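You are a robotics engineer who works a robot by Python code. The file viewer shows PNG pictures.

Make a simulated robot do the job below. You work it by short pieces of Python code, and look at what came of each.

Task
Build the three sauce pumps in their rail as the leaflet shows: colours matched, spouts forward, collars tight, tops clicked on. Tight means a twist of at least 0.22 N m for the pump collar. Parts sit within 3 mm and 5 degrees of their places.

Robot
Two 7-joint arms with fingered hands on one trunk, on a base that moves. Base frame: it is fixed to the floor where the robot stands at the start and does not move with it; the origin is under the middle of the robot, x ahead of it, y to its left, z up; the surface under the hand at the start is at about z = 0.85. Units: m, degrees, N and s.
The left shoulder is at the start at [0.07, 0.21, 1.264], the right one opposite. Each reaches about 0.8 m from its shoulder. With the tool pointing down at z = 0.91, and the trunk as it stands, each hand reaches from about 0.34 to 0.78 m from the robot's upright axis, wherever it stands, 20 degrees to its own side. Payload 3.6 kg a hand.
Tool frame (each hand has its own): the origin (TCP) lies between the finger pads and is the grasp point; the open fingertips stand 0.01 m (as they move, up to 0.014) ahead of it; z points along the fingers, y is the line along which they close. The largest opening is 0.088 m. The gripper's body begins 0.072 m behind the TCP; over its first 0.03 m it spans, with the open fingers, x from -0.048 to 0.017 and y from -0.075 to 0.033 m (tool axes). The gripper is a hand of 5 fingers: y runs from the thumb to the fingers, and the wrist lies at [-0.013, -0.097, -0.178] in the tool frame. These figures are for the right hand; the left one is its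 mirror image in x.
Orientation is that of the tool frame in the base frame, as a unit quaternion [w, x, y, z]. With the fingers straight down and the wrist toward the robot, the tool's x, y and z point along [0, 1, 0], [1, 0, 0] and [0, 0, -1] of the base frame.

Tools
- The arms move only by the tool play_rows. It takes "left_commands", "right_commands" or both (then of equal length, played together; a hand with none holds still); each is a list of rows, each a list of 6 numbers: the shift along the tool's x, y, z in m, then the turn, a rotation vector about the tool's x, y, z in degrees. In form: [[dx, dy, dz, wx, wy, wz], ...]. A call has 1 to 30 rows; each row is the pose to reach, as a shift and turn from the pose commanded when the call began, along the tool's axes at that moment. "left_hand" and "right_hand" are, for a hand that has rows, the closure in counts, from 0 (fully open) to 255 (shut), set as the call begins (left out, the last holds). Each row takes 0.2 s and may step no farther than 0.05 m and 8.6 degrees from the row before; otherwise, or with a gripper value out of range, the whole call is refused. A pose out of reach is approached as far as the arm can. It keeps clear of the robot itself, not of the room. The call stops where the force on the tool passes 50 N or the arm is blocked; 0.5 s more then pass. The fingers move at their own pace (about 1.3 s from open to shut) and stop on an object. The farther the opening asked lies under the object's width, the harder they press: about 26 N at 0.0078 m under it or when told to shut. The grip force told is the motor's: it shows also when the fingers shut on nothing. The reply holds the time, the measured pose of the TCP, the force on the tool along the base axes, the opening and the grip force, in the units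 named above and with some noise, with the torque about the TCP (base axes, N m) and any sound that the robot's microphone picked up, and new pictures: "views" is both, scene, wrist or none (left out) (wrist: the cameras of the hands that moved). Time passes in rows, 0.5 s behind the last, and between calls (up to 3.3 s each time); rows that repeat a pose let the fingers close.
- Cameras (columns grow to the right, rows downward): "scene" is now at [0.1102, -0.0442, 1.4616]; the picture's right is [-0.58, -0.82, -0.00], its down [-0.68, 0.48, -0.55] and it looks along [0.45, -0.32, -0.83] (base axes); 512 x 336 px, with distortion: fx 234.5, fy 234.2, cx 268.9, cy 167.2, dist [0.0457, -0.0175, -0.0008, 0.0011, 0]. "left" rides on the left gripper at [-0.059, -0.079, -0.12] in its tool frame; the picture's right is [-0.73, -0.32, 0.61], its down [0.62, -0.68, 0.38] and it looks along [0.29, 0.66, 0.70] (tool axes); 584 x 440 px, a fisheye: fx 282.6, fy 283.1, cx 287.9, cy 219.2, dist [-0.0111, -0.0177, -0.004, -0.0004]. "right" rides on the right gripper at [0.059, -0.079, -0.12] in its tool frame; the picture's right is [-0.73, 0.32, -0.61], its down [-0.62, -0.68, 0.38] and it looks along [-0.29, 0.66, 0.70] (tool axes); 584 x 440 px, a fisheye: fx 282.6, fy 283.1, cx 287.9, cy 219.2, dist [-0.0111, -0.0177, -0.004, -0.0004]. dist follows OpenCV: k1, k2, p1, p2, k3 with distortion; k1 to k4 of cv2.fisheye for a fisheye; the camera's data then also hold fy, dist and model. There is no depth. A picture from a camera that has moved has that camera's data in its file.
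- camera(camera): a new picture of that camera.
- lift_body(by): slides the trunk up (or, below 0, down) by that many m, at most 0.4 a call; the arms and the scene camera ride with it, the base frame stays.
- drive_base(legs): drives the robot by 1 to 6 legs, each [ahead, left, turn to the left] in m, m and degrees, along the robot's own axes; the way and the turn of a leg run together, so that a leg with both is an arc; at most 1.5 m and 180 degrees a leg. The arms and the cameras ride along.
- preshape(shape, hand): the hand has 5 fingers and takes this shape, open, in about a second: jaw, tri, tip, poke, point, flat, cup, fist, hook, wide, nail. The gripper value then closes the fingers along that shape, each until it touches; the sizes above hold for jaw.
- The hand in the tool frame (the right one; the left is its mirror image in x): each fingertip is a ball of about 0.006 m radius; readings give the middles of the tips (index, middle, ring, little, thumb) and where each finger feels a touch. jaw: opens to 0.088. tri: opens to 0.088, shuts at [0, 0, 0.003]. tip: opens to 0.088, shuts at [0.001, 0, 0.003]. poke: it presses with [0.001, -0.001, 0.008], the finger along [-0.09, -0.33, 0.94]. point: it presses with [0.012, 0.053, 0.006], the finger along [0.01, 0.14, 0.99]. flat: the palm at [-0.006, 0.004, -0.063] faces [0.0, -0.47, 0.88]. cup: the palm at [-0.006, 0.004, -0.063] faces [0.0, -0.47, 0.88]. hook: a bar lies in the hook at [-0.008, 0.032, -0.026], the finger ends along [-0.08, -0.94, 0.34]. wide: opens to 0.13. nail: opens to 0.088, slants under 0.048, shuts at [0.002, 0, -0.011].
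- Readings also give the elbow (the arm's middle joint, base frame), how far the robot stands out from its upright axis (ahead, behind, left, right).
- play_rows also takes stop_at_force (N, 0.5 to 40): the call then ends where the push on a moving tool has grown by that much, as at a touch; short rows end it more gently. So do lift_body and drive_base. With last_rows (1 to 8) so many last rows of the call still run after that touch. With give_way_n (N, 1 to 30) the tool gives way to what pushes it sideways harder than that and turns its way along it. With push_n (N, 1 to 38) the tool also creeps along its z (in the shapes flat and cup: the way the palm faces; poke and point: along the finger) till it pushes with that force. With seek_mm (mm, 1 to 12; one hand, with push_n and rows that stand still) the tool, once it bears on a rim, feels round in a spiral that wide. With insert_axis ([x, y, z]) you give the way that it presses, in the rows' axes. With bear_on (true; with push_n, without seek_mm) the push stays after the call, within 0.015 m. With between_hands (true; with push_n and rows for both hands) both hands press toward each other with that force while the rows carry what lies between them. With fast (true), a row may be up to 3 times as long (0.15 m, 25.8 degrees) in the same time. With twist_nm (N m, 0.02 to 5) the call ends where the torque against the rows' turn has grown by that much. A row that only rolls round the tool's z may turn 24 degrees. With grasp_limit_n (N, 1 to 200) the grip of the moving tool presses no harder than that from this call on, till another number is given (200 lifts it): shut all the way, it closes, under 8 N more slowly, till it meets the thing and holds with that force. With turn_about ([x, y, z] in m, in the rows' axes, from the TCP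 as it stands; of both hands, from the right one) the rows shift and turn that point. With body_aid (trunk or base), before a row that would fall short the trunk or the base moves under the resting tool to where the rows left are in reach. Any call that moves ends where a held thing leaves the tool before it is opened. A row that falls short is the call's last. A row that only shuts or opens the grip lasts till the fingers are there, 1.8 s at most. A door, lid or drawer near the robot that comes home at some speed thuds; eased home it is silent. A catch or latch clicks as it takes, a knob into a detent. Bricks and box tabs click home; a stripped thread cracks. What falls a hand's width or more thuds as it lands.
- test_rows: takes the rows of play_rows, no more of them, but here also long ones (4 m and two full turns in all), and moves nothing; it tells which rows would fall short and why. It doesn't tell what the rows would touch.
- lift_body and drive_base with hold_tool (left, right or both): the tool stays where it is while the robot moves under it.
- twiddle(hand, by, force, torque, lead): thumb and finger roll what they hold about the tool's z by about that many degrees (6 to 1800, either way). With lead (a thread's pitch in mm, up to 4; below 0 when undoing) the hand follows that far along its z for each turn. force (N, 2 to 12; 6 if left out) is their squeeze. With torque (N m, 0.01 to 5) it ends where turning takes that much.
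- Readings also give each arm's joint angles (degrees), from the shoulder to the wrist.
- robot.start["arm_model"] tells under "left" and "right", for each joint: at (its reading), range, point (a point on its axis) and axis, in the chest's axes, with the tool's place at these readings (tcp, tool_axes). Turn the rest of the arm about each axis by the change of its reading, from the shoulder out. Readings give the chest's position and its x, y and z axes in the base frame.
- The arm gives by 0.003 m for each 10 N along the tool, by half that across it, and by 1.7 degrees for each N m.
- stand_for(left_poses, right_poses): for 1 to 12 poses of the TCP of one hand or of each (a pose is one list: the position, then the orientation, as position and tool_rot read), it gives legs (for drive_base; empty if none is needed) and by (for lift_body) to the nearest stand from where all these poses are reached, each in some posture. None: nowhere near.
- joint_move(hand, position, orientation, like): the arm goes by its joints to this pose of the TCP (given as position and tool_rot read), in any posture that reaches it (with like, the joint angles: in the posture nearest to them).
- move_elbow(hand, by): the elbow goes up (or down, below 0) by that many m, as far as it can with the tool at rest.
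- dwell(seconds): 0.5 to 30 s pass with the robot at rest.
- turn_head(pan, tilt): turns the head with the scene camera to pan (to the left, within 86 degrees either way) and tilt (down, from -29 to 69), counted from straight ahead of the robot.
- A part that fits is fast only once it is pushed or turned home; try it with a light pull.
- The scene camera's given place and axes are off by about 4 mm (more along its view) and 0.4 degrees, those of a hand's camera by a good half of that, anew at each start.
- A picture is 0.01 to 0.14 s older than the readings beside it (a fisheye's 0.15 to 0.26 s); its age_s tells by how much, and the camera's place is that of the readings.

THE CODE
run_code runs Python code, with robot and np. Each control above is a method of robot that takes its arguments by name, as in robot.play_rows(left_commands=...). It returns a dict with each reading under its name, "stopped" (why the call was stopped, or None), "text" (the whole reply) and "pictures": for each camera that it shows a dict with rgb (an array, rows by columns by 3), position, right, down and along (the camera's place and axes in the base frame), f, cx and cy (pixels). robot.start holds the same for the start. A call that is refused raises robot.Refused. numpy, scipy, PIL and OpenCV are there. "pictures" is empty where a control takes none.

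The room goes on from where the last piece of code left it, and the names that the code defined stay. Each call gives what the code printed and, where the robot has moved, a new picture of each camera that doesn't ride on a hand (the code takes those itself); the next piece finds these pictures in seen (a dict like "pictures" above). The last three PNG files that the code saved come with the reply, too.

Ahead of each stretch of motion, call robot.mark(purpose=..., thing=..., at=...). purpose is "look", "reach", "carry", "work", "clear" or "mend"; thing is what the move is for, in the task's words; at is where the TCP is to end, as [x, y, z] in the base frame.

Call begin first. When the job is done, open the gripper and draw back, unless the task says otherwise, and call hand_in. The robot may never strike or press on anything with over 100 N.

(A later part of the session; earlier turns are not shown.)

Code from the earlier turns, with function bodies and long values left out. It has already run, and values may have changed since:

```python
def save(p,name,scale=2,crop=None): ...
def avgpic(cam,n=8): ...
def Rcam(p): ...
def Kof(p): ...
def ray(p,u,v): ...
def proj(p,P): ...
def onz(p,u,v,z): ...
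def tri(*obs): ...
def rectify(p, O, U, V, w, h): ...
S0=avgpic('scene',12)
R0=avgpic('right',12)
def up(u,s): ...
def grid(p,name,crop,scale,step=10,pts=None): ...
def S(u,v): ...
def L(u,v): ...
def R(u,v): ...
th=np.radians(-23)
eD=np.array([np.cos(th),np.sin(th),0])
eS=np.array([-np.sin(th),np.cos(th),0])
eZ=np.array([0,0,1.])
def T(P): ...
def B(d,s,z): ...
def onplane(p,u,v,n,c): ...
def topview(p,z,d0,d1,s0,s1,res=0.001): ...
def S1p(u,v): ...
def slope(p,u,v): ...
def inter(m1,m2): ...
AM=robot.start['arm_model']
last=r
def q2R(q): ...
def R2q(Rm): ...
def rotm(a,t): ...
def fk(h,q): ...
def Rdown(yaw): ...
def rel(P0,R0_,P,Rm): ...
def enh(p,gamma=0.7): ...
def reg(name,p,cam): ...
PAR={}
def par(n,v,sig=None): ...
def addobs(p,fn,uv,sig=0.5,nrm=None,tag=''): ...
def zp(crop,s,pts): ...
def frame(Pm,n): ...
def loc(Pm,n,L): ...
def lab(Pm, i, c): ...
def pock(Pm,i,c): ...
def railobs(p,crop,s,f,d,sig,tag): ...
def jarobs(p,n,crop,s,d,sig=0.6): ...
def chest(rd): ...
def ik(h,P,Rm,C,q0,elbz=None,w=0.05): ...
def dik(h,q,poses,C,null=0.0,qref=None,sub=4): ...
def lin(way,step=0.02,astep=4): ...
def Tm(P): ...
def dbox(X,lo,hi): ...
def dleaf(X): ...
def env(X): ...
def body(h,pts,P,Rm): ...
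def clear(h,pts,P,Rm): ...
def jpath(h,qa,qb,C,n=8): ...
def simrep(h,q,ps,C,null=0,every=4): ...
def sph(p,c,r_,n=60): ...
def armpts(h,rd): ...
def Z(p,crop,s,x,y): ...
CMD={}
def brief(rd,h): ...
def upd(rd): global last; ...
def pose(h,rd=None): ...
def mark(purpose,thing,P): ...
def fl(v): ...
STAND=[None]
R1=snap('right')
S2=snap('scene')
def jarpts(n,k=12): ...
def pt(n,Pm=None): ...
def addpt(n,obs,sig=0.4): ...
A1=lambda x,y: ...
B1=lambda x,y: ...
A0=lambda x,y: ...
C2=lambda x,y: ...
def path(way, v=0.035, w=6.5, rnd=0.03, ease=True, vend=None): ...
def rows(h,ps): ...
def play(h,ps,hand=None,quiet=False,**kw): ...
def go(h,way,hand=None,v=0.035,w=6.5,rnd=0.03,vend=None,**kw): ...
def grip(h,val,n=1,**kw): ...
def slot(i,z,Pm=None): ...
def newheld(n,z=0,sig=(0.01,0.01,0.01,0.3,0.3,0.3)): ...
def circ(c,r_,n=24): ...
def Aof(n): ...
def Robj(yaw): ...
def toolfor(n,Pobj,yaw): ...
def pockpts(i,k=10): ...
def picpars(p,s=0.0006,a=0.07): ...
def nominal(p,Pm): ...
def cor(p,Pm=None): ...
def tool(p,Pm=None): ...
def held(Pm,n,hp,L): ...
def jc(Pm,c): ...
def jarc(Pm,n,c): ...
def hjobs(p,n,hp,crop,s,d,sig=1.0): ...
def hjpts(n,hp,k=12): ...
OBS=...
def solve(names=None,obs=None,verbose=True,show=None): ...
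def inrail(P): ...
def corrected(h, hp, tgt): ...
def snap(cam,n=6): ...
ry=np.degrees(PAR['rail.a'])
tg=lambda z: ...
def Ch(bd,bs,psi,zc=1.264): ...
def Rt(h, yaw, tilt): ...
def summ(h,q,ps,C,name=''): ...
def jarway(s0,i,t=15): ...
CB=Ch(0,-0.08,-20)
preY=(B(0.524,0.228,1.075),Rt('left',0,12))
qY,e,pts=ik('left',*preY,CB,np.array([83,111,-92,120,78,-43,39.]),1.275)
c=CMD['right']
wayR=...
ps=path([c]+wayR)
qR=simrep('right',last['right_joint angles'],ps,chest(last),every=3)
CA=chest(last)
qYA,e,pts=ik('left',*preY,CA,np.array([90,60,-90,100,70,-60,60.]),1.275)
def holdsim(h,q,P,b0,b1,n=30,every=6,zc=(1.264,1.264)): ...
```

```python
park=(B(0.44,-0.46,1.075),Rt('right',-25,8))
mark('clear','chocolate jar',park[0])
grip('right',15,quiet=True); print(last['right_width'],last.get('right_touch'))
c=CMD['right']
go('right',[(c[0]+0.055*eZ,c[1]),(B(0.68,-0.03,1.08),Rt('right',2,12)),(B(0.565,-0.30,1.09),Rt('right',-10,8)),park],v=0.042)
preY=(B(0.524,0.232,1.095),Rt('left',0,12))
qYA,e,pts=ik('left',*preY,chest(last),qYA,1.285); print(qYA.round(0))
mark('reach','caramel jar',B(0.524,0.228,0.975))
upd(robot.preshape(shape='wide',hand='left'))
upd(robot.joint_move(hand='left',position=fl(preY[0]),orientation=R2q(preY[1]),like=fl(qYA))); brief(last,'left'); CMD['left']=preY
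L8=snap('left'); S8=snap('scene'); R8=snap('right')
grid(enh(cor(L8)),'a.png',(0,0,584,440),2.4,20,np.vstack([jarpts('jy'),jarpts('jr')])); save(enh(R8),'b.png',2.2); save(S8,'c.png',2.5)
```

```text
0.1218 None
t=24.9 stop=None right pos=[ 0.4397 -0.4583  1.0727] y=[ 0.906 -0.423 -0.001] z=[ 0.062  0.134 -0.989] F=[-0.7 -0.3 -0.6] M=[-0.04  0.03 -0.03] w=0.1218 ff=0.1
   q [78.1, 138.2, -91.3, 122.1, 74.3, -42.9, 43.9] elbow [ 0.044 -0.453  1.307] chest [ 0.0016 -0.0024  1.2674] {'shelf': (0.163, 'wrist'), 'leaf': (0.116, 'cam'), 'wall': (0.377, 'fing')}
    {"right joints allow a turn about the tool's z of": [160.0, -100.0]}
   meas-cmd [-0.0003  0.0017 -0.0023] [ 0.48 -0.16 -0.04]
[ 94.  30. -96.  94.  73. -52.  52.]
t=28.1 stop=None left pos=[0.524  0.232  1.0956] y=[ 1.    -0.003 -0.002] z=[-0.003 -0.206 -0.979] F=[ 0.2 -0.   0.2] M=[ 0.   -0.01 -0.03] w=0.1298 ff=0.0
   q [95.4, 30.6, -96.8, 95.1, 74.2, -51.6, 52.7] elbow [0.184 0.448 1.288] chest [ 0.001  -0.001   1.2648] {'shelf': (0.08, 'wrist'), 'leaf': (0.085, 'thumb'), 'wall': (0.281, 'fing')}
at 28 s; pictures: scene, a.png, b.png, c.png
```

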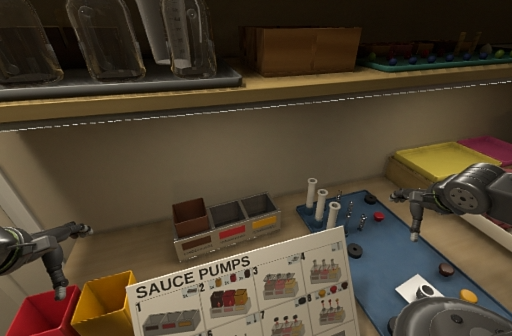

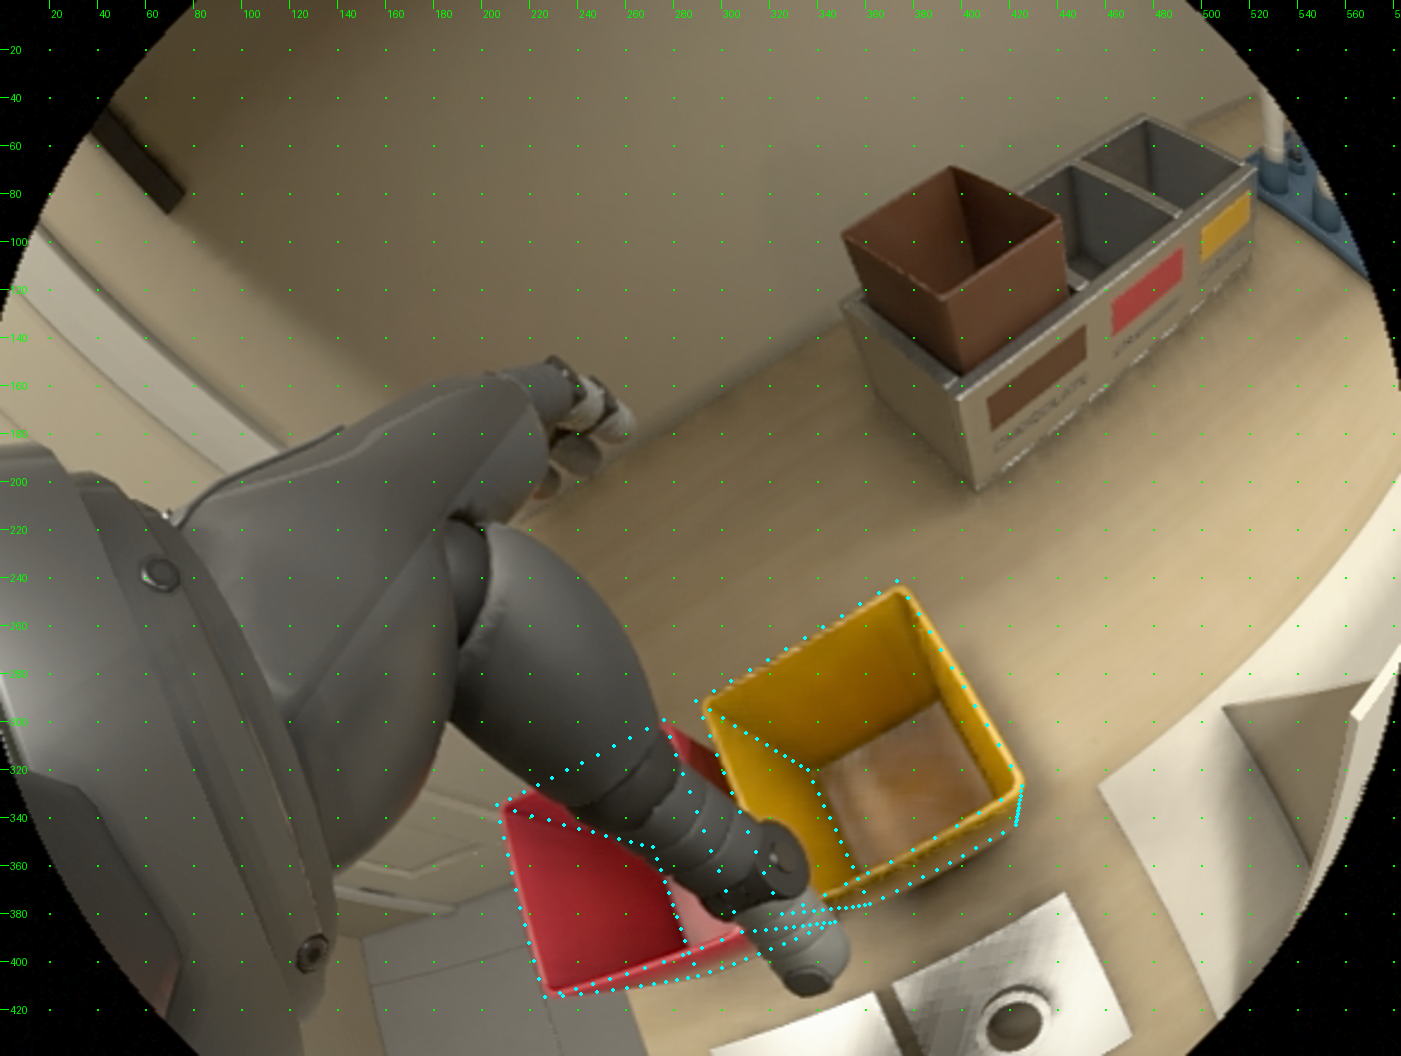

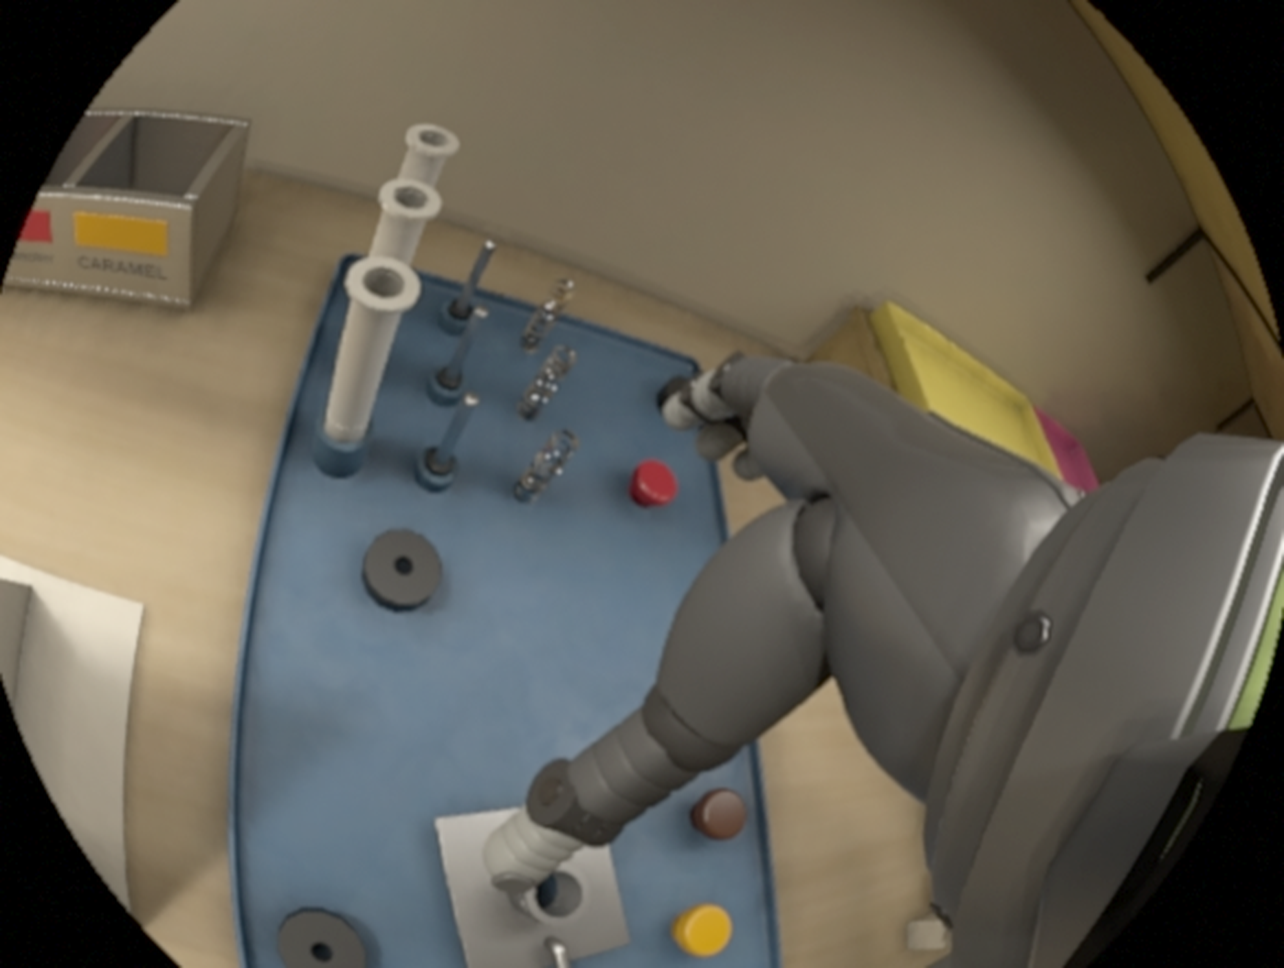

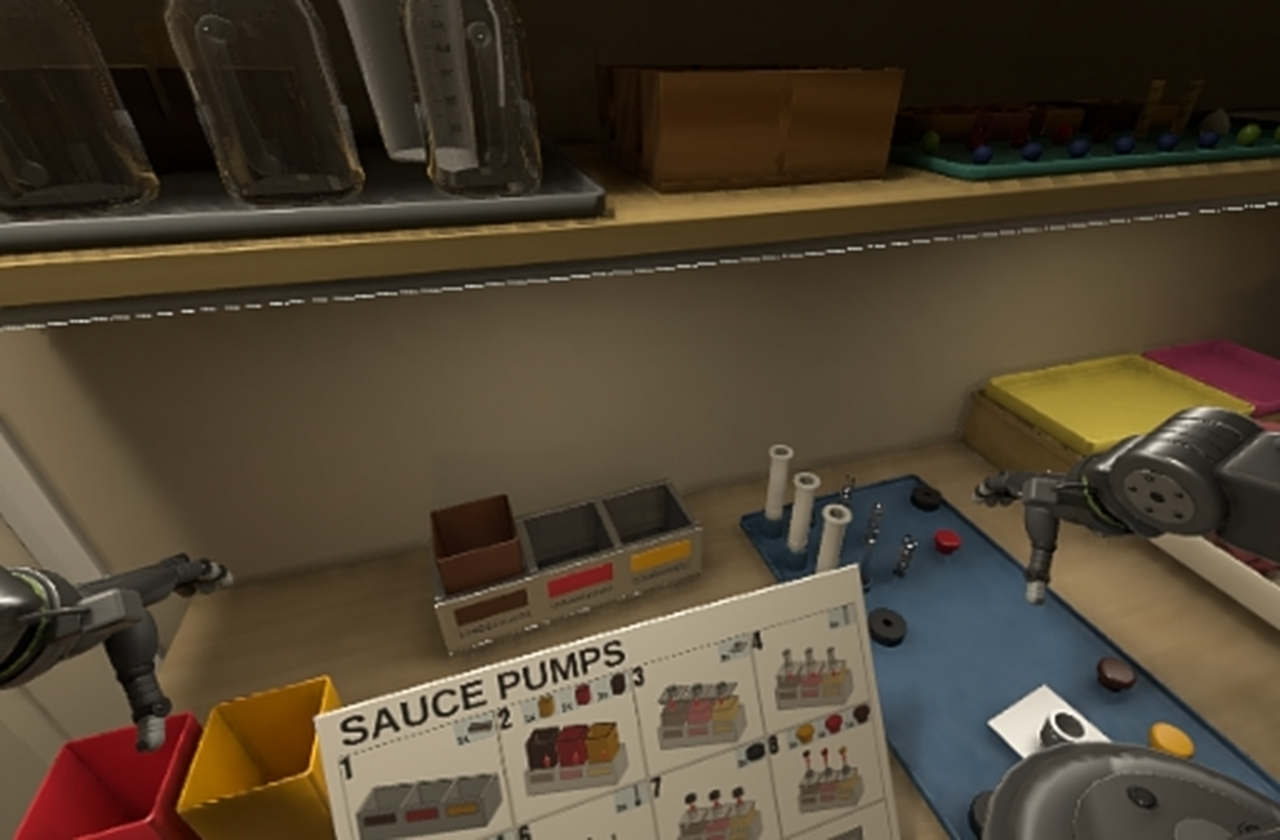

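```python
grid(enh(L8),'a.png',(335,35,545,215),6.5); grid(enh(L8),'b.png',(195,230,480,440),5); grid(enh(R8),'c.png',(0,45,330,440),3.4,20)
```

```text
at 28 s; pictures: a.png, b.png, c.png
```

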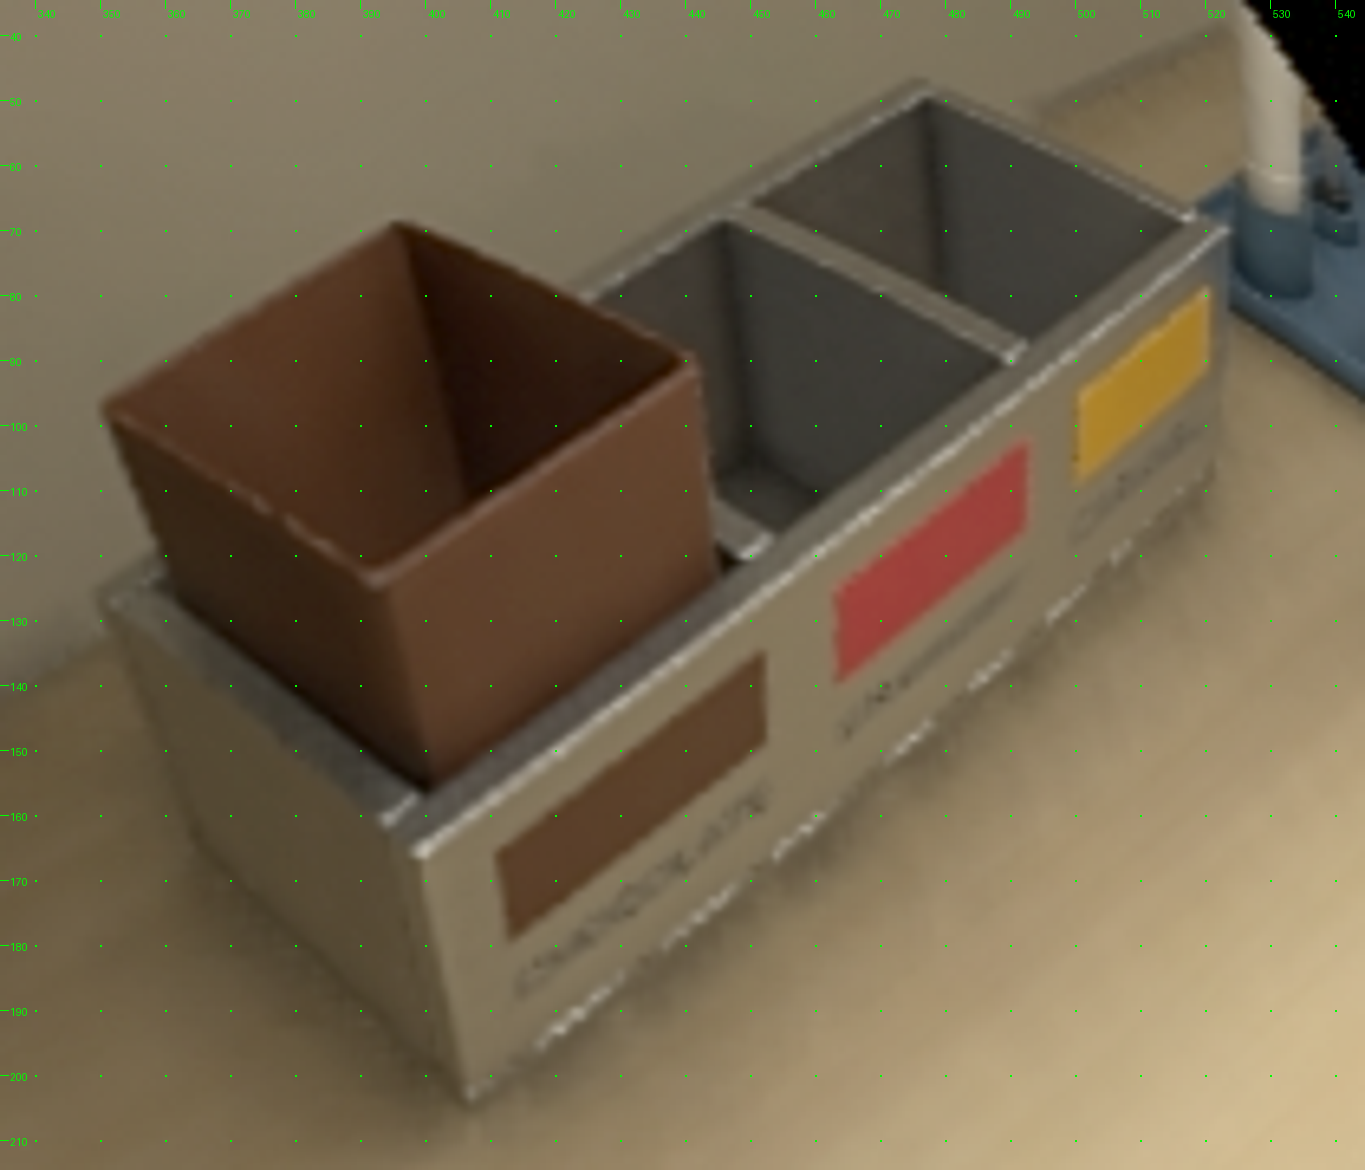

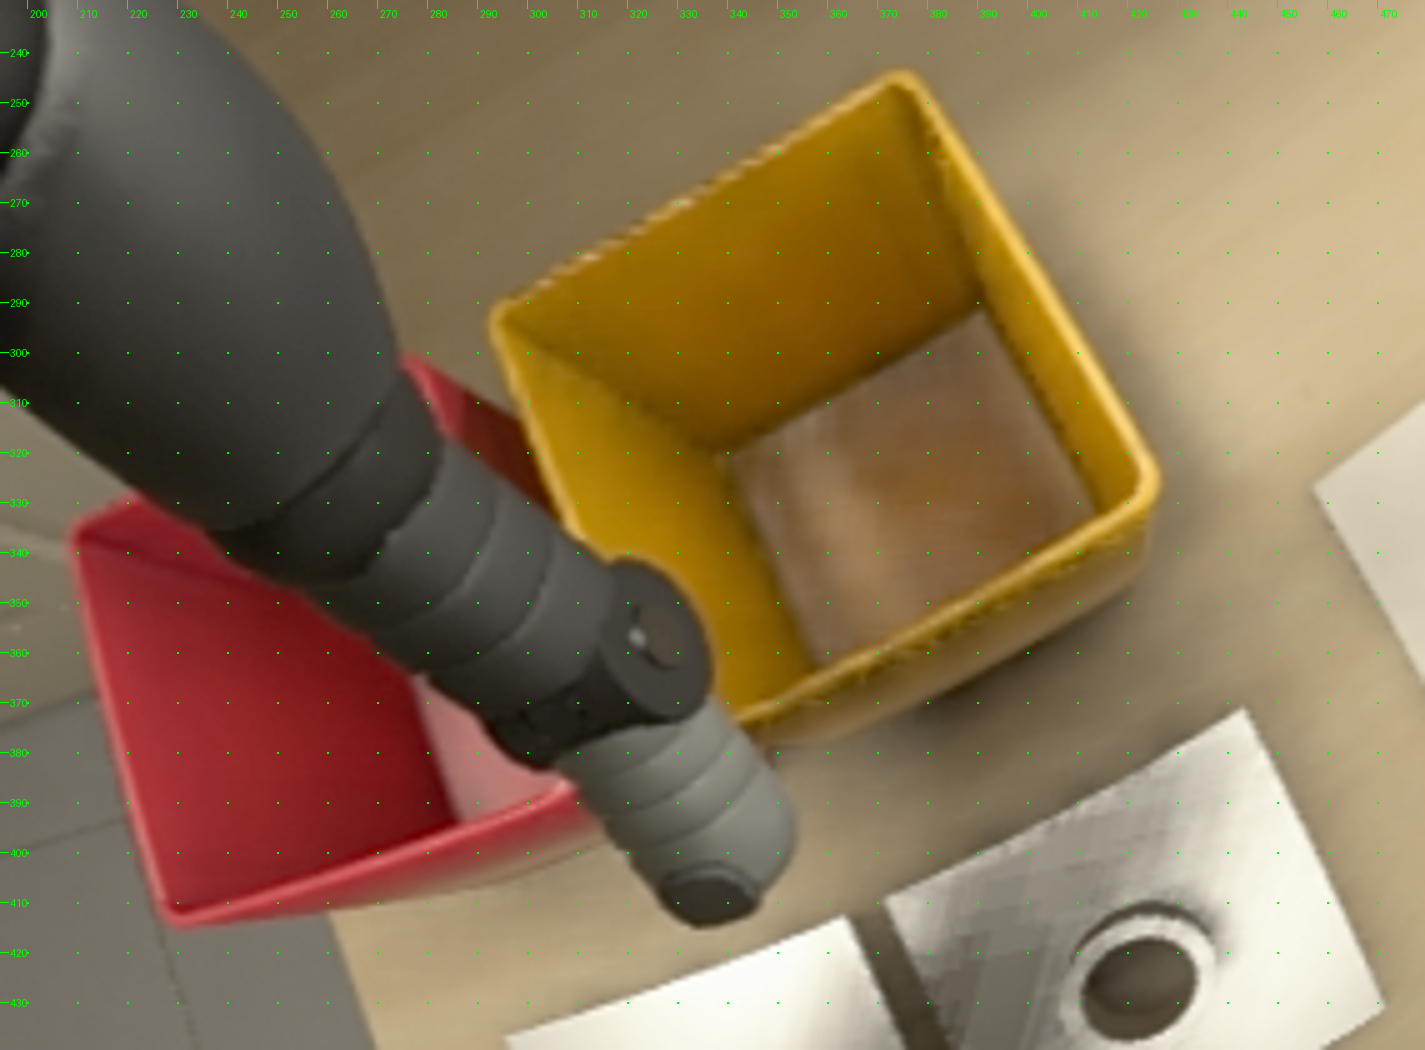

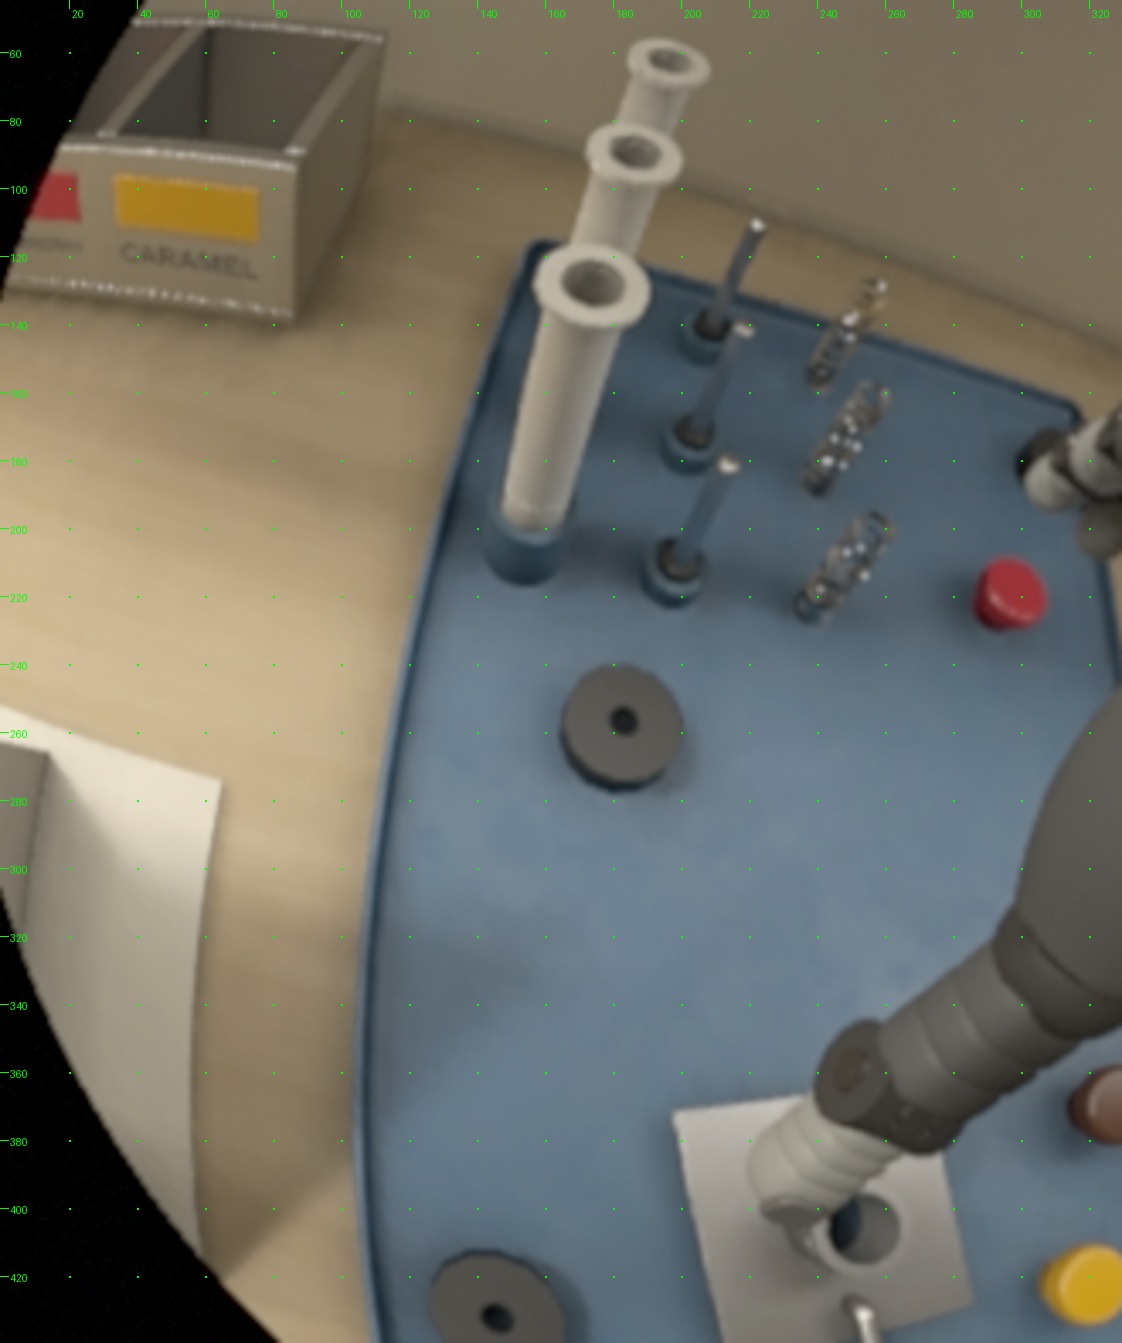

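```python
railobs(L8,(335,35),6.5,lab,{'0TL':(495,854),'0TR':(765,648),'0BR':(768,741),'0BL':(508,944),'1TL':(833,595),'1TR':(1029,439),'1BR':(1027,526),'1BL':(836,686),'2TL':(1077,395),'2TR':(1210,285),'2BR':(1207,370),'2BL':(1075,483)},0.35,'lab')
railobs(L8,(335,35),6.5,pock,{'1BR':(724,220),'1FR':(1006,362),'1FL':(776,533),'2BL':(750,203),'2BR':(926,97),'2FR':(1184,222),'2FL':(1031,341)},0.6,'pock')
jarobs(L8,'jy',(195,230),5,dict(tBL=(483,313),tBR=(908,60),tFR=(1170,490)),0.7)
jarobs(L8,'jr',(195,230),5,dict(tBL=(64,530),tBR=(412,349),tFL=(167,932)),0.7)
railobs(R8,(0,45),3.4,lab,{'1TR':(78,174),'1BR':(82,221),'2TL':(115,175),'2TR':(259,186),'2BR':(259,241),'2BL':(117,224)},0.4,'lab')
D8=lambda x,y:Z(R8,(0,45),3.4,x,y)
addpt('cyl2',[D8(668,61)]);addpt('cyl1',[D8(635,153)]);addpt('colA',[D8(623,720)]);addpt('colC',[D8(497,1318)])
addpt('pl2',[D8(757,224)],0.6);addpt('pl1',[D8(743,329)],0.6);addpt('pl0',[D8(729,463)],0.6); addpt('tred',[D8(1014,591)],0.7)
addpt('tyel',[D8(1093,1284),C2(1249,884)],0.8)
OBS[:]=[o for o in OBS if o[5] not in('l3BL','l3BR')]
par('lid.w',0.05); par('lid.n',0.02)
for n,(d_,s_,a_,z_) in dict(l0=(0.381,0.35,0,0.86),l1=(0.387,0.237,0,0.86),l2=(0.345,-0.52,0.16,0.863)).items():
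    par(n+'.d',d_);par(n+'.s',s_);par(n+'.a',a_);par(n+'.z',z_)
def lidc(Pm,c): return [0,0,Pm['lid.n']] if c=='N' else [(1 if c[0]=='B' else -1)*Pm['lid.w'],(1 if c[1]=='L' else -1)*Pm['lid.w'],0]
def lidobs(p,n,crop,s,d,sig=0.5):
    keys=list(d); addobs(p,lambda Pm: loc(Pm,n,np.array([lidc(Pm,k) for k in keys])+[0,0,Pm[n+'.z']]),zp(crop,s,[d[k] for k in keys]),sig,tag=n)
lidobs(S0,'l0',(65,130),8,dict(BL=(287,716),BR=(599,667),FR=(572,958),FL=(219,1027),N=(365,805)))
lidobs(S0,'l1',(65,130),8,dict(BL=(634,661),BR=(937,604),FR=(938,888),FL=(599,952),N=(740,735)))
lidobs(L8,'l1',(195,230),5,dict(BL=(884,900),BR=(1245,707),FR=(1387,1010),N=(1140,988))); lidobs(L8,'l0',(195,230),5,dict(BR=(848,913)))
lidobs(R8,'l2',(0,45),3.4,dict(BL=(672,1111),FR=(974,1302),N=(865,1228)))
lidobs(R0,'l2',(0,0),2,dict(BL=(217,619),BR=(331,741),FR=(238,843),FL=(114,720),N=(222,735)),0.7)
lidobs(S2,'l2',(290,170),7,dict(BL=(729,836),BR=(893,727),N=(965,843))); lidobs(R1,'l2',(40,140),4.6,dict(BL=(305,1246),BR=(659,1161)))
solve(show=['scene','left','right','rail','jar','jr','jy','lid','l0','l1','l2','cyl0','cyl1','cyl2','pl0','pl1','pl2','colA','colB','colC','tred','tyel','tbrown'])
print('cyl0 now',T(onz(*Z(cor(R8),(0,45),3.4,592,283),PAR['cyl0.z'])))
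def base(rd=None):
    x,y,h_=(rd or last)['robot x, y, heading']; P=T([x,y,0]); return np.array([P[0],P[1],h_+23])
def leg(b0,b1):
    dth=np.radians(b1[2]-b0[2]); mid=np.radians(b0[2])+dth/2; k=np.sinc(dth/2/np.pi); dd=np.array(b1[:2])-np.array(b0[:2])
    return [float((dd[0]*np.cos(mid)+dd[1]*np.sin(mid))/k),float((-dd[0]*np.sin(mid)+dd[1]*np.cos(mid))/k),float(np.degrees(dth))]
lg=leg(base(),(0,-0.08,-20)); print(lg)
mark('reach','caramel jar',B(0.524,0.228,0.975))
upd(robot.drive_base(legs=[lg],hold_tool='both')); print(base()); brief(last,'left'); brief(last,'right'); print(last['head pan, tilt'])
```

```text
R_6:lab=0.70 R0:l2=1.03 R_1:l2=0.91
scene.tx=0.0001(1.6); scene.ty=0.0010(1.5); scene.tz=0.0058(1.2); scene.rx=-0.0030(2.1); scene.ry=-0.0005(2.0); scene.rz=-0.0055(1.3); left.tx=-0.0006(1.1); left.ty=0.0022(1.1); left.tz=0.0044(1.2); left.rx=-0.0045(2.2); left.ry=-0.0023(1.9); left.rz=-0.0014(1.5); right.tx=0.0024(0.9); right.ty=-0.0005(0.9); right.tz=-0.0023(1.1); right.rx=0.0003(1.6); right.ry=0.0041(1.7); right.rz=0.0050(1.3); rail.d=0.7331(1.0); rail.s=-0.0677(0.9); rail.a=0.0718(1.7); rail.p=0.1100(0.2); rail.w=0.0488(0.2); rail.b=0.0478(0.3); rail.h=0.9462(1.4); rail.lw=0.0419(0.1); rail.l1=0.9331(1.4); rail.l0=0.9037(1.4); rail.lf=0.0602(0.4); jar.w=0.0462(0.2); jar.b=0.0463(0.2); jar.h=0.1387(0.7); jr.d=0.5234(1.3); jr.s=0.3350(1.3); jr.a=-0.0050(6.3); jy.d=0.5224(1.2); jy.s=0.2266(1.1); jy.a=-0.0074(5.6); jr.z0=0.8508(1.4); jy.z0=0.8508(1.4); cyl2.d=0.7395(1.6); cyl2.s=-0.3814(0.9); cyl2.z=1.0051(1.6); cyl1.d=0.6686(1.3); cyl1.s=-0.3831(0.9); cyl1.z=1.0054(1.5); cyl0.d=0.5985(1.1); cyl0.s=-0.3845(0.9); cyl0.z=1.0055(1.5); pl2.d=0.7397(4.4); pl2.s=-0.4462(1.1); pl2.z=0.9378(3.8); pl1.d=0.6697(3.0); pl1.s=-0.4479(1.0); pl1.z=0.9381(3.2); pl0.d=0.5992(2.0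); pl0.s=-0.4497(1.0); pl0.z=0.9398(2.8); colA.d=0.5243(1.0); colA.s=-0.4348(0.9); colA.z=0.8717(2.0); colB.d=0.7183(3.3); colB.s=-0.6516(2.8); colB.z=0.8733(4.0); colC.d=0.3035(1.0); colC.s=-0.3977(0.9); colC.z=0.8707(2.5); tred.d=0.6193(3.3); tred.s=-0.6059(3.2); tred.z=0.8801(5.5); tbrown.d=0.3834(1.5); tbrown.s=-0.6383(3.2); tbrown.z=0.8796(5.9); jar.t=0.0025(0.3); tyel.d=0.3059(1.4); tyel.s=-0.6232(3.4); tyel.z=0.8734(4.5); lid.w=0.0488(0.2); lid.n=0.0312(1.1); l0.d=0.3860(1.4); l0.s=0.3364(1.6); l0.a=-0.0136(9.1); l0.z=0.8606(2.5); l1.d=0.3846(1.1); l1.s=0.2289(1.1); l1.a=-0.0091(5.2); l1.z=0.8599(1.9); l2.d=0.3442(0.9); l2.s=-0.5183(0.9); l2.a=0.1713(4.4); l2.z=0.8633(1.8)
cyl0 now [ 0.5983 -0.3846  1.0055]
[-0.001620194227829276, -0.08088368458378094, -43.1]
[ -0.0005  -0.0786 -20.3   ]
t=34.8 stop=None left pos=[0.5244 0.2305 1.0955] y=[ 1.    -0.007  0.001] z=[-0.001 -0.212 -0.977] F=[-0.5 -0.9 -0.4] M=[0.01 0.   0.03] w=0.1298 ff=0.0
   q [99.8, 112.3, -96.8, 121.7, 77.7, -56.3, 36.3] elbow [0.159 0.402 1.247] chest [-0.0281 -0.0738  1.2666] {'shelf': (0.079, 'wrist'), 'leaf': (0.085, 'thumb'), 'wall': (0.28, 'fing')}
t=34.8 stop=None right pos=[ 0.4372 -0.4594  1.0721] y=[ 0.903 -0.429 -0.003] z=[ 0.059  0.131 -0.99 ] F=[0.1 0.6 0.3] M=[0.   0.   0.01] w=0.1218 ff=0.0
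   q [81.5, 59.0, -83.2, 114.8, 55.5, -68.0, 69.1] elbow [ 0.075 -0.596  1.244] chest [-0.0281 -0.0738  1.2666] {'shelf': (0.162, 'wrist'), 'leaf': (0.117, 'cam'), 'wall': (0.379, 'fing')}
[-41.9, 32.0]
at 35 s; pictures: scene
```

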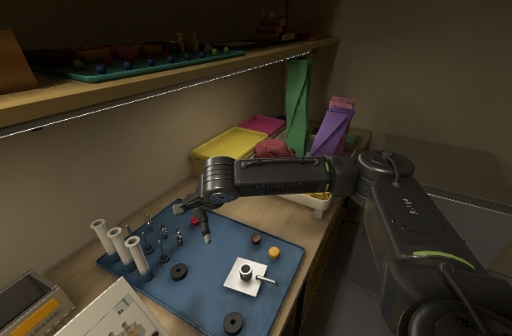

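```python
STAND[0]='stB'; par('stB.x',0,0.004); par('stB.y',0,0.004); par('stB.a',0,0.006)
CMD['left']=pose('left'); CMD['right']=pose('right')
S9=snap('scene',12); grid(enh(S9,0.45),'a.png',(180,130,512,336),4.2,20)
mark('look','rail',CMD['left'][0])
upd(robot.turn_head(pan=28,tilt=42))
S10=snap('scene'); L10=snap('left'); R10=snap('right')
def railpts():
    cs=['TL','TR','BR','BL']; return np.vstack([loc(PAR,'rail',[lab(PAR,i,c) for c in cs]) for i in range(3)]+[pockpts(1,4),pockpts(2,4)])
grid(enh(cor(S10)),'b.png',(0,0,512,336),2.8,20,np.vstack([railpts(),jarpts('jy',5),jarpts('jr',5)]))
grid(enh(cor(L10)),'c.png',(195,35,545,440),3.3,20,np.vstack([railpts(),jarpts('jy',5),jarpts('jr',5)]))
```

```text
at 37 s; pictures: scene, a.png, b.png, c.png
```

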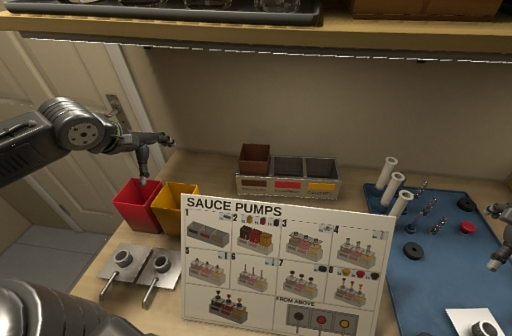

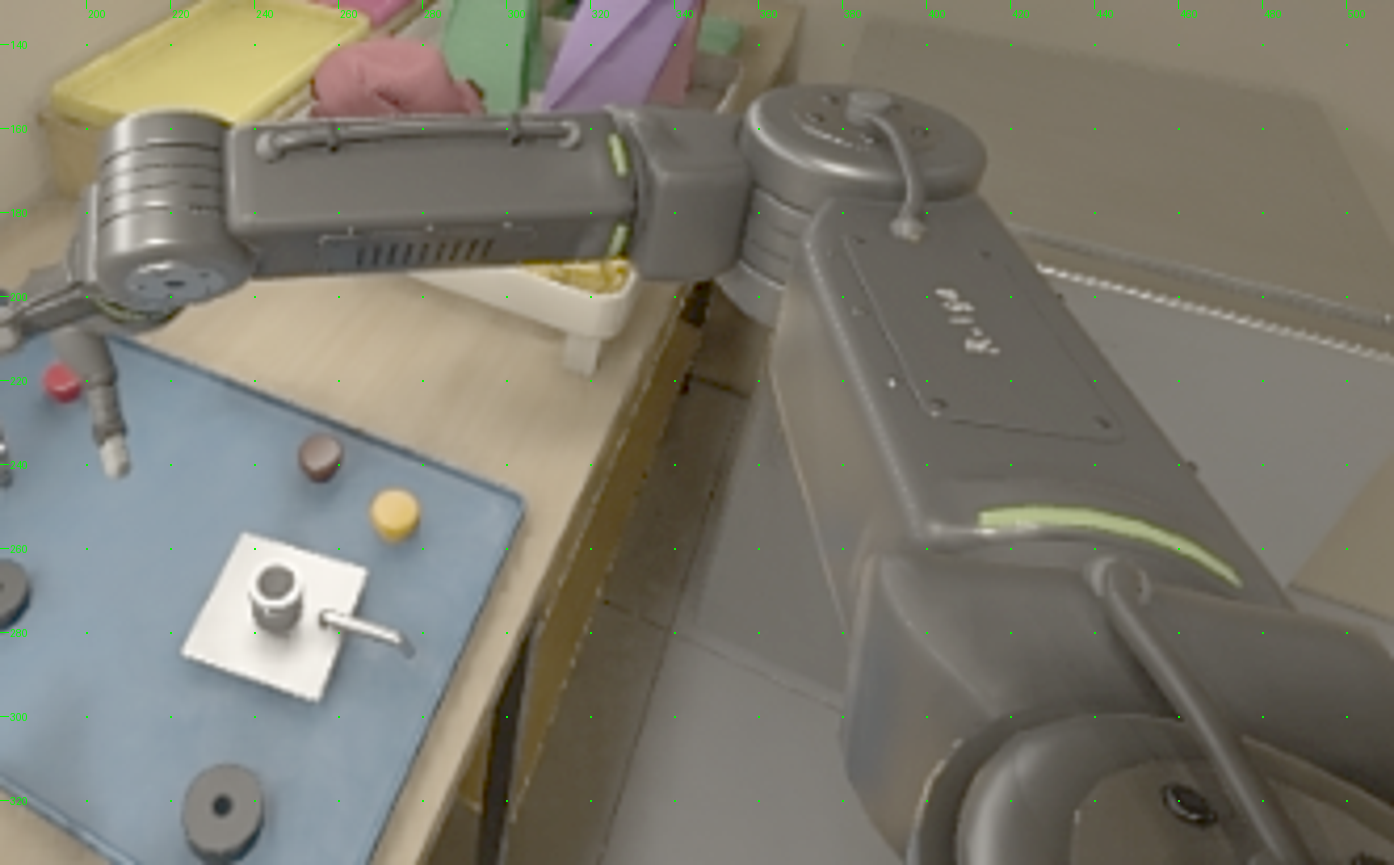

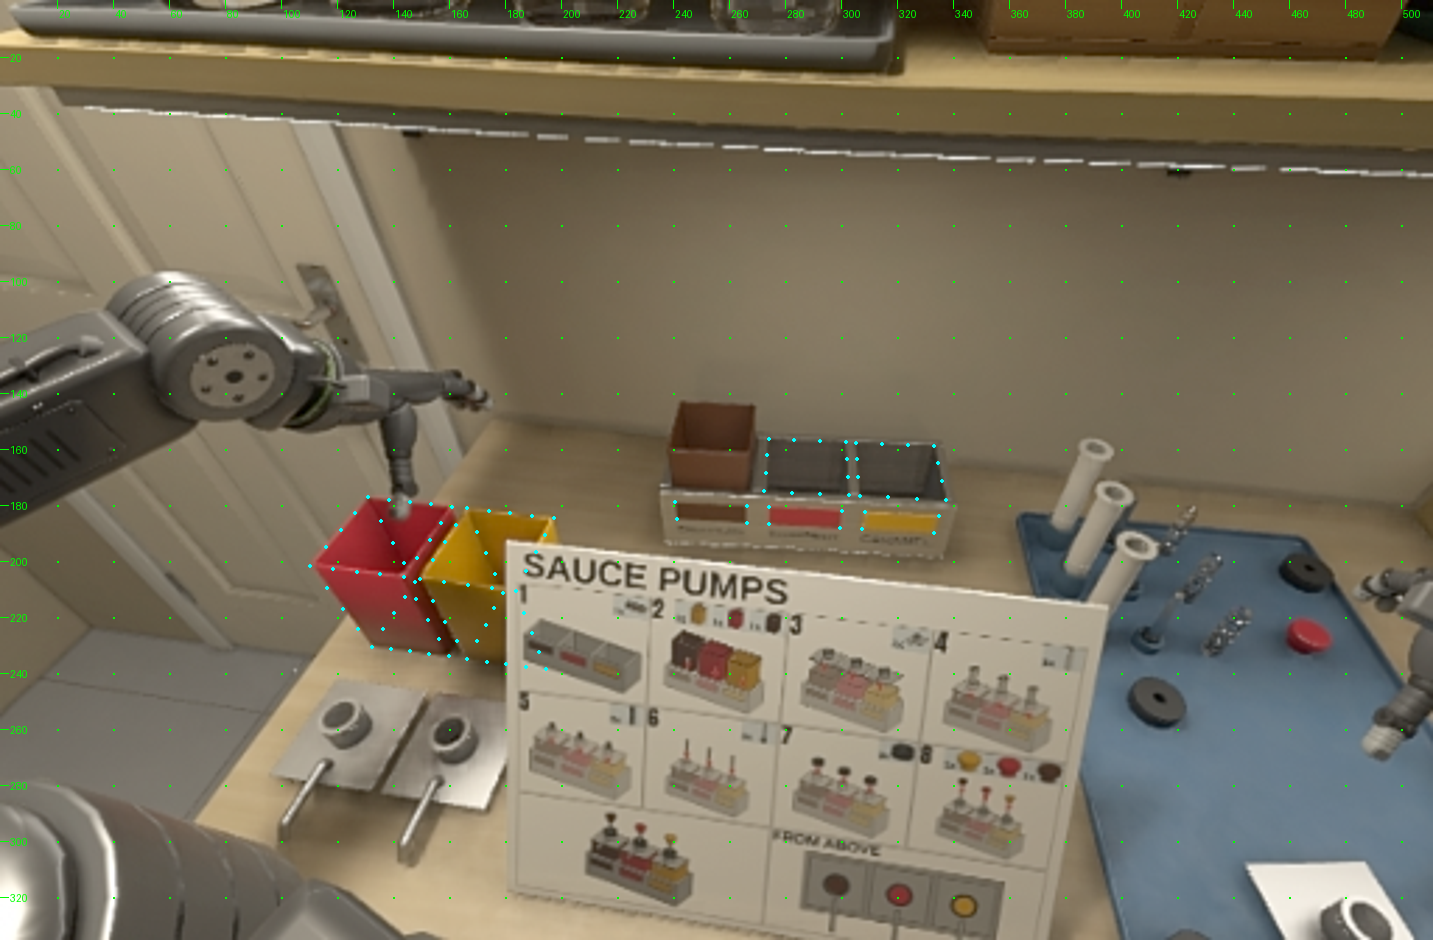

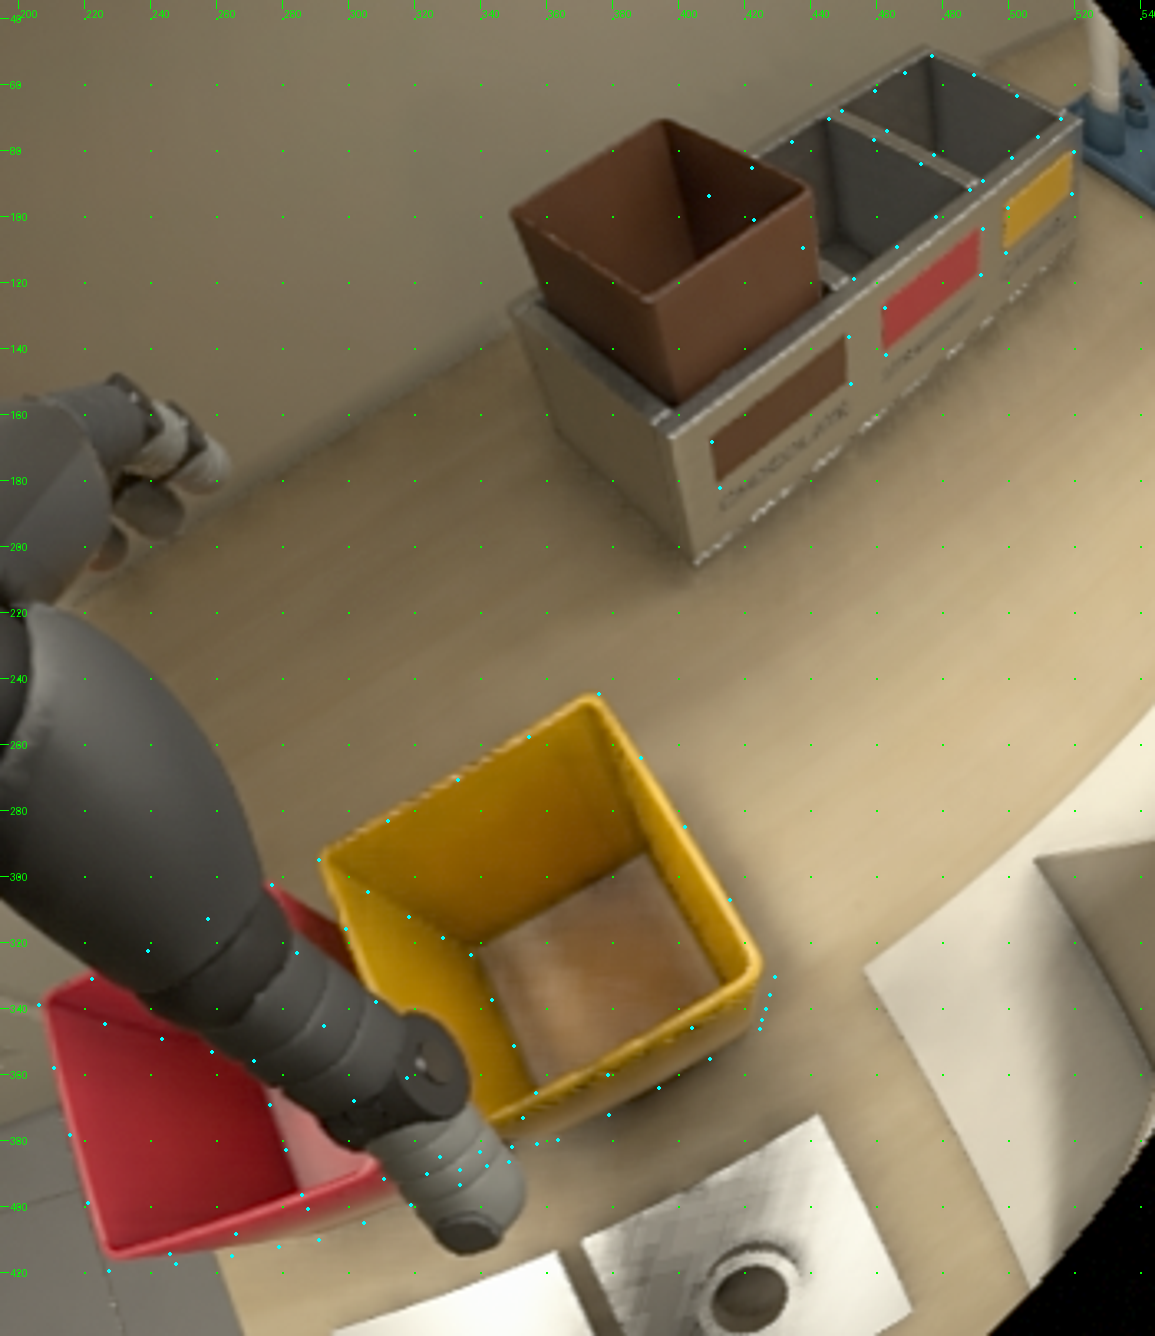

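```python
print('leg',[T(onplane(*Z(cor(S9),(180,130),4.2,*q),eD,0.253)) for q in [(522,650),(490,860)]])
top=PAR['jy.z0']+PAR['jar.h']; Rg=Rt('left',-0.4,12)
g=(B(PAR['jy.d']+0.002,PAR['jy.s'],top-0.016),Rg)
mark('reach','caramel jar',g[0])
go('left',[g],v=0.032)
grip('left',255,n=1,grasp_limit_n=15)
if last['left_finger_force']<10: grip('left',None,n=1)
print(last['left_fingertips'])
L11=snap('left')
way=[(g[0]+0.05*eZ,Rg),(B(0.585,0.205,1.085),Rg),(B(0.592,0.10,1.10),Rt('left',1,12)),(B(0.602,-0.085,1.10),Rt('left',ry,12)),(slot(2,1.10)-0.02*eD+0.008*eS,Rt('left',ry,12)),(slot(2,1.087)+0.002*eD,Rt('left',ry,12))]
psY=path([CMD['left']]+way,rnd=0.02); print(len(psY)); simrep('left',last['left_joint angles'],psY,chest(last),every=3)
print(robot.test_rows(left_commands=rows('left',psY))['text'])
save(enh(L11),'a.png',2)
```

```text
leg [array([ 0.253 , -0.8518,  0.4072]), array([ 0.253 , -0.8323, -0.0514])]
t=39.0 stop=None left pos=[0.5232 0.2245 0.9726] y=[ 1.    -0.007  0.001] z=[-0.001 -0.212 -0.977] F=[-0.2  0.5 -1.1] M=[-0.    0.03 -0.01] w=0.1298 ff=0.0
   q [93.2, 107.7, -116.0, 117.8, 59.2, -34.2, 48.5] elbow [0.181 0.399 1.247] chest [-0.0278 -0.0741  1.2649] {'shelf': (0.18, 'wrist'), 'leaf': (0.021, 'cam'), 'wall': (0.282, 'fing')}
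    {"left joints allow a turn about the tool's z of": [10.0, -60.0]}
   meas-cmd [-0.0012 -0.0021 -0.001 ] [-0.26 -0.05  0.02]
t=40.8 stop=None left pos=[0.5235 0.2245 0.9731] y=[ 1.    -0.007  0.001] z=[-0.001 -0.212 -0.977] F=[ 1.3 -1.   1.9] M=[0.01 0.03 0.01] w=0.1099 ff=14.8
   q [93.2, 107.8, -115.9, 117.8, 59.3, -34.2, 48.4] elbow [0.181 0.399 1.247] chest [-0.0278 -0.0742  1.2649] {'shelf': (0.18, 'wrist'), 'leaf': (0.021, 'cam'), 'wall': (0.281, 'fing')}
    {'left_mean force': [0.28, 0.11, 0.7], 'left_touch': [[-0.0071, 0.0425, -0.0164], [0.0089, 0.0425, 0.0029], [0.0236, 0.0433, -0.0218], None, [0.0017, -0.051, -0.0168]], 'right_mean force': [-0.07, -0.07, 0.09], "left joints allow a turn about the tool's z of": [10.0, -60.0]}
   meas-cmd [-0.0009 -0.0021 -0.0005] [-0.26 -0.05  0.02]
[[-0.0049, 0.053, -0.0004], [0.0088, 0.0484, 0.0025], [0.0231, 0.048, 0.0002], [0.0361, 0.0552, -0.0222], [0.0002, -0.0712, -0.0124]]
19
[0.524 0.227 0.99 ] [  94.  109. -113.  119.   62.  -38.   47.] 0.0 [0.18 0.4  1.25] {'shelf': (0.164, 'wrist'), 'leaf': (0.025, 'cam'), 'wall': (0.281, 'fing')}
[0.567 0.211 1.067] [  97.  103. -101.  115.   73.  -51.   42.] 0.0 [0.21 0.4  1.25] {'shelf': (0.076, 'wrist'), 'leaf': (0.077, 'cam'), 'wall': (0.238, 'fing')}
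[0.59  0.129 1.096] [ 99.  90. -98. 117.  67. -59.  59.] 0.0 [0.28 0.37 1.26] {'shelf': (0.04, 'wrist'), 'leaf': (0.086, 'thumb'), 'wall': (0.215, 'fing')}
[0.596 0.027 1.1  ] [ 99.  73. -99. 118.  59. -66.  79.] 0.0 [0.35 0.32 1.28] {'shelf': (0.035, 'wrist'), 'leaf': (0.092, 'thumb'), 'wall': (0.21, 'fing')}
[ 0.602 -0.076  1.1  ] [ 98.  54. -98. 112.  57. -73.  92.] 0.0 [0.41 0.24 1.29] {'shelf': (0.033, 'wrist'), 'leaf': (0.098, 'thumb'), 'wall': (0.204, 'fing')}
[ 0.679 -0.139  1.1  ] [ 96.  38. -97.  86.  60. -67.  84.] 0.0 [0.44 0.16 1.29] {'shelf': (0.03, 'wrist'), 'leaf': (0.113, 'upper'), 'wall': (0.128, 'fing')}
[ 0.743 -0.177  1.087] [ 92.  23. -96.  57.  65. -60.  71.] 0.0 [0.45 0.08 1.27] {'shelf': (0.043, 'fore'), 'leaf': (0.099, 'upper'), 'wall': (0.063, 'fing')}
every row is in reach
left fingertips at the last pose, as now bent (base frame): [[0.662, -0.477, 1.087], [0.661, -0.463, 1.082], [0.666, -0.449, 1.082], [0.679, -0.436, 1.1], [0.547, -0.43, 1.098]]
at 41 s; pictures: scene, a.png
```

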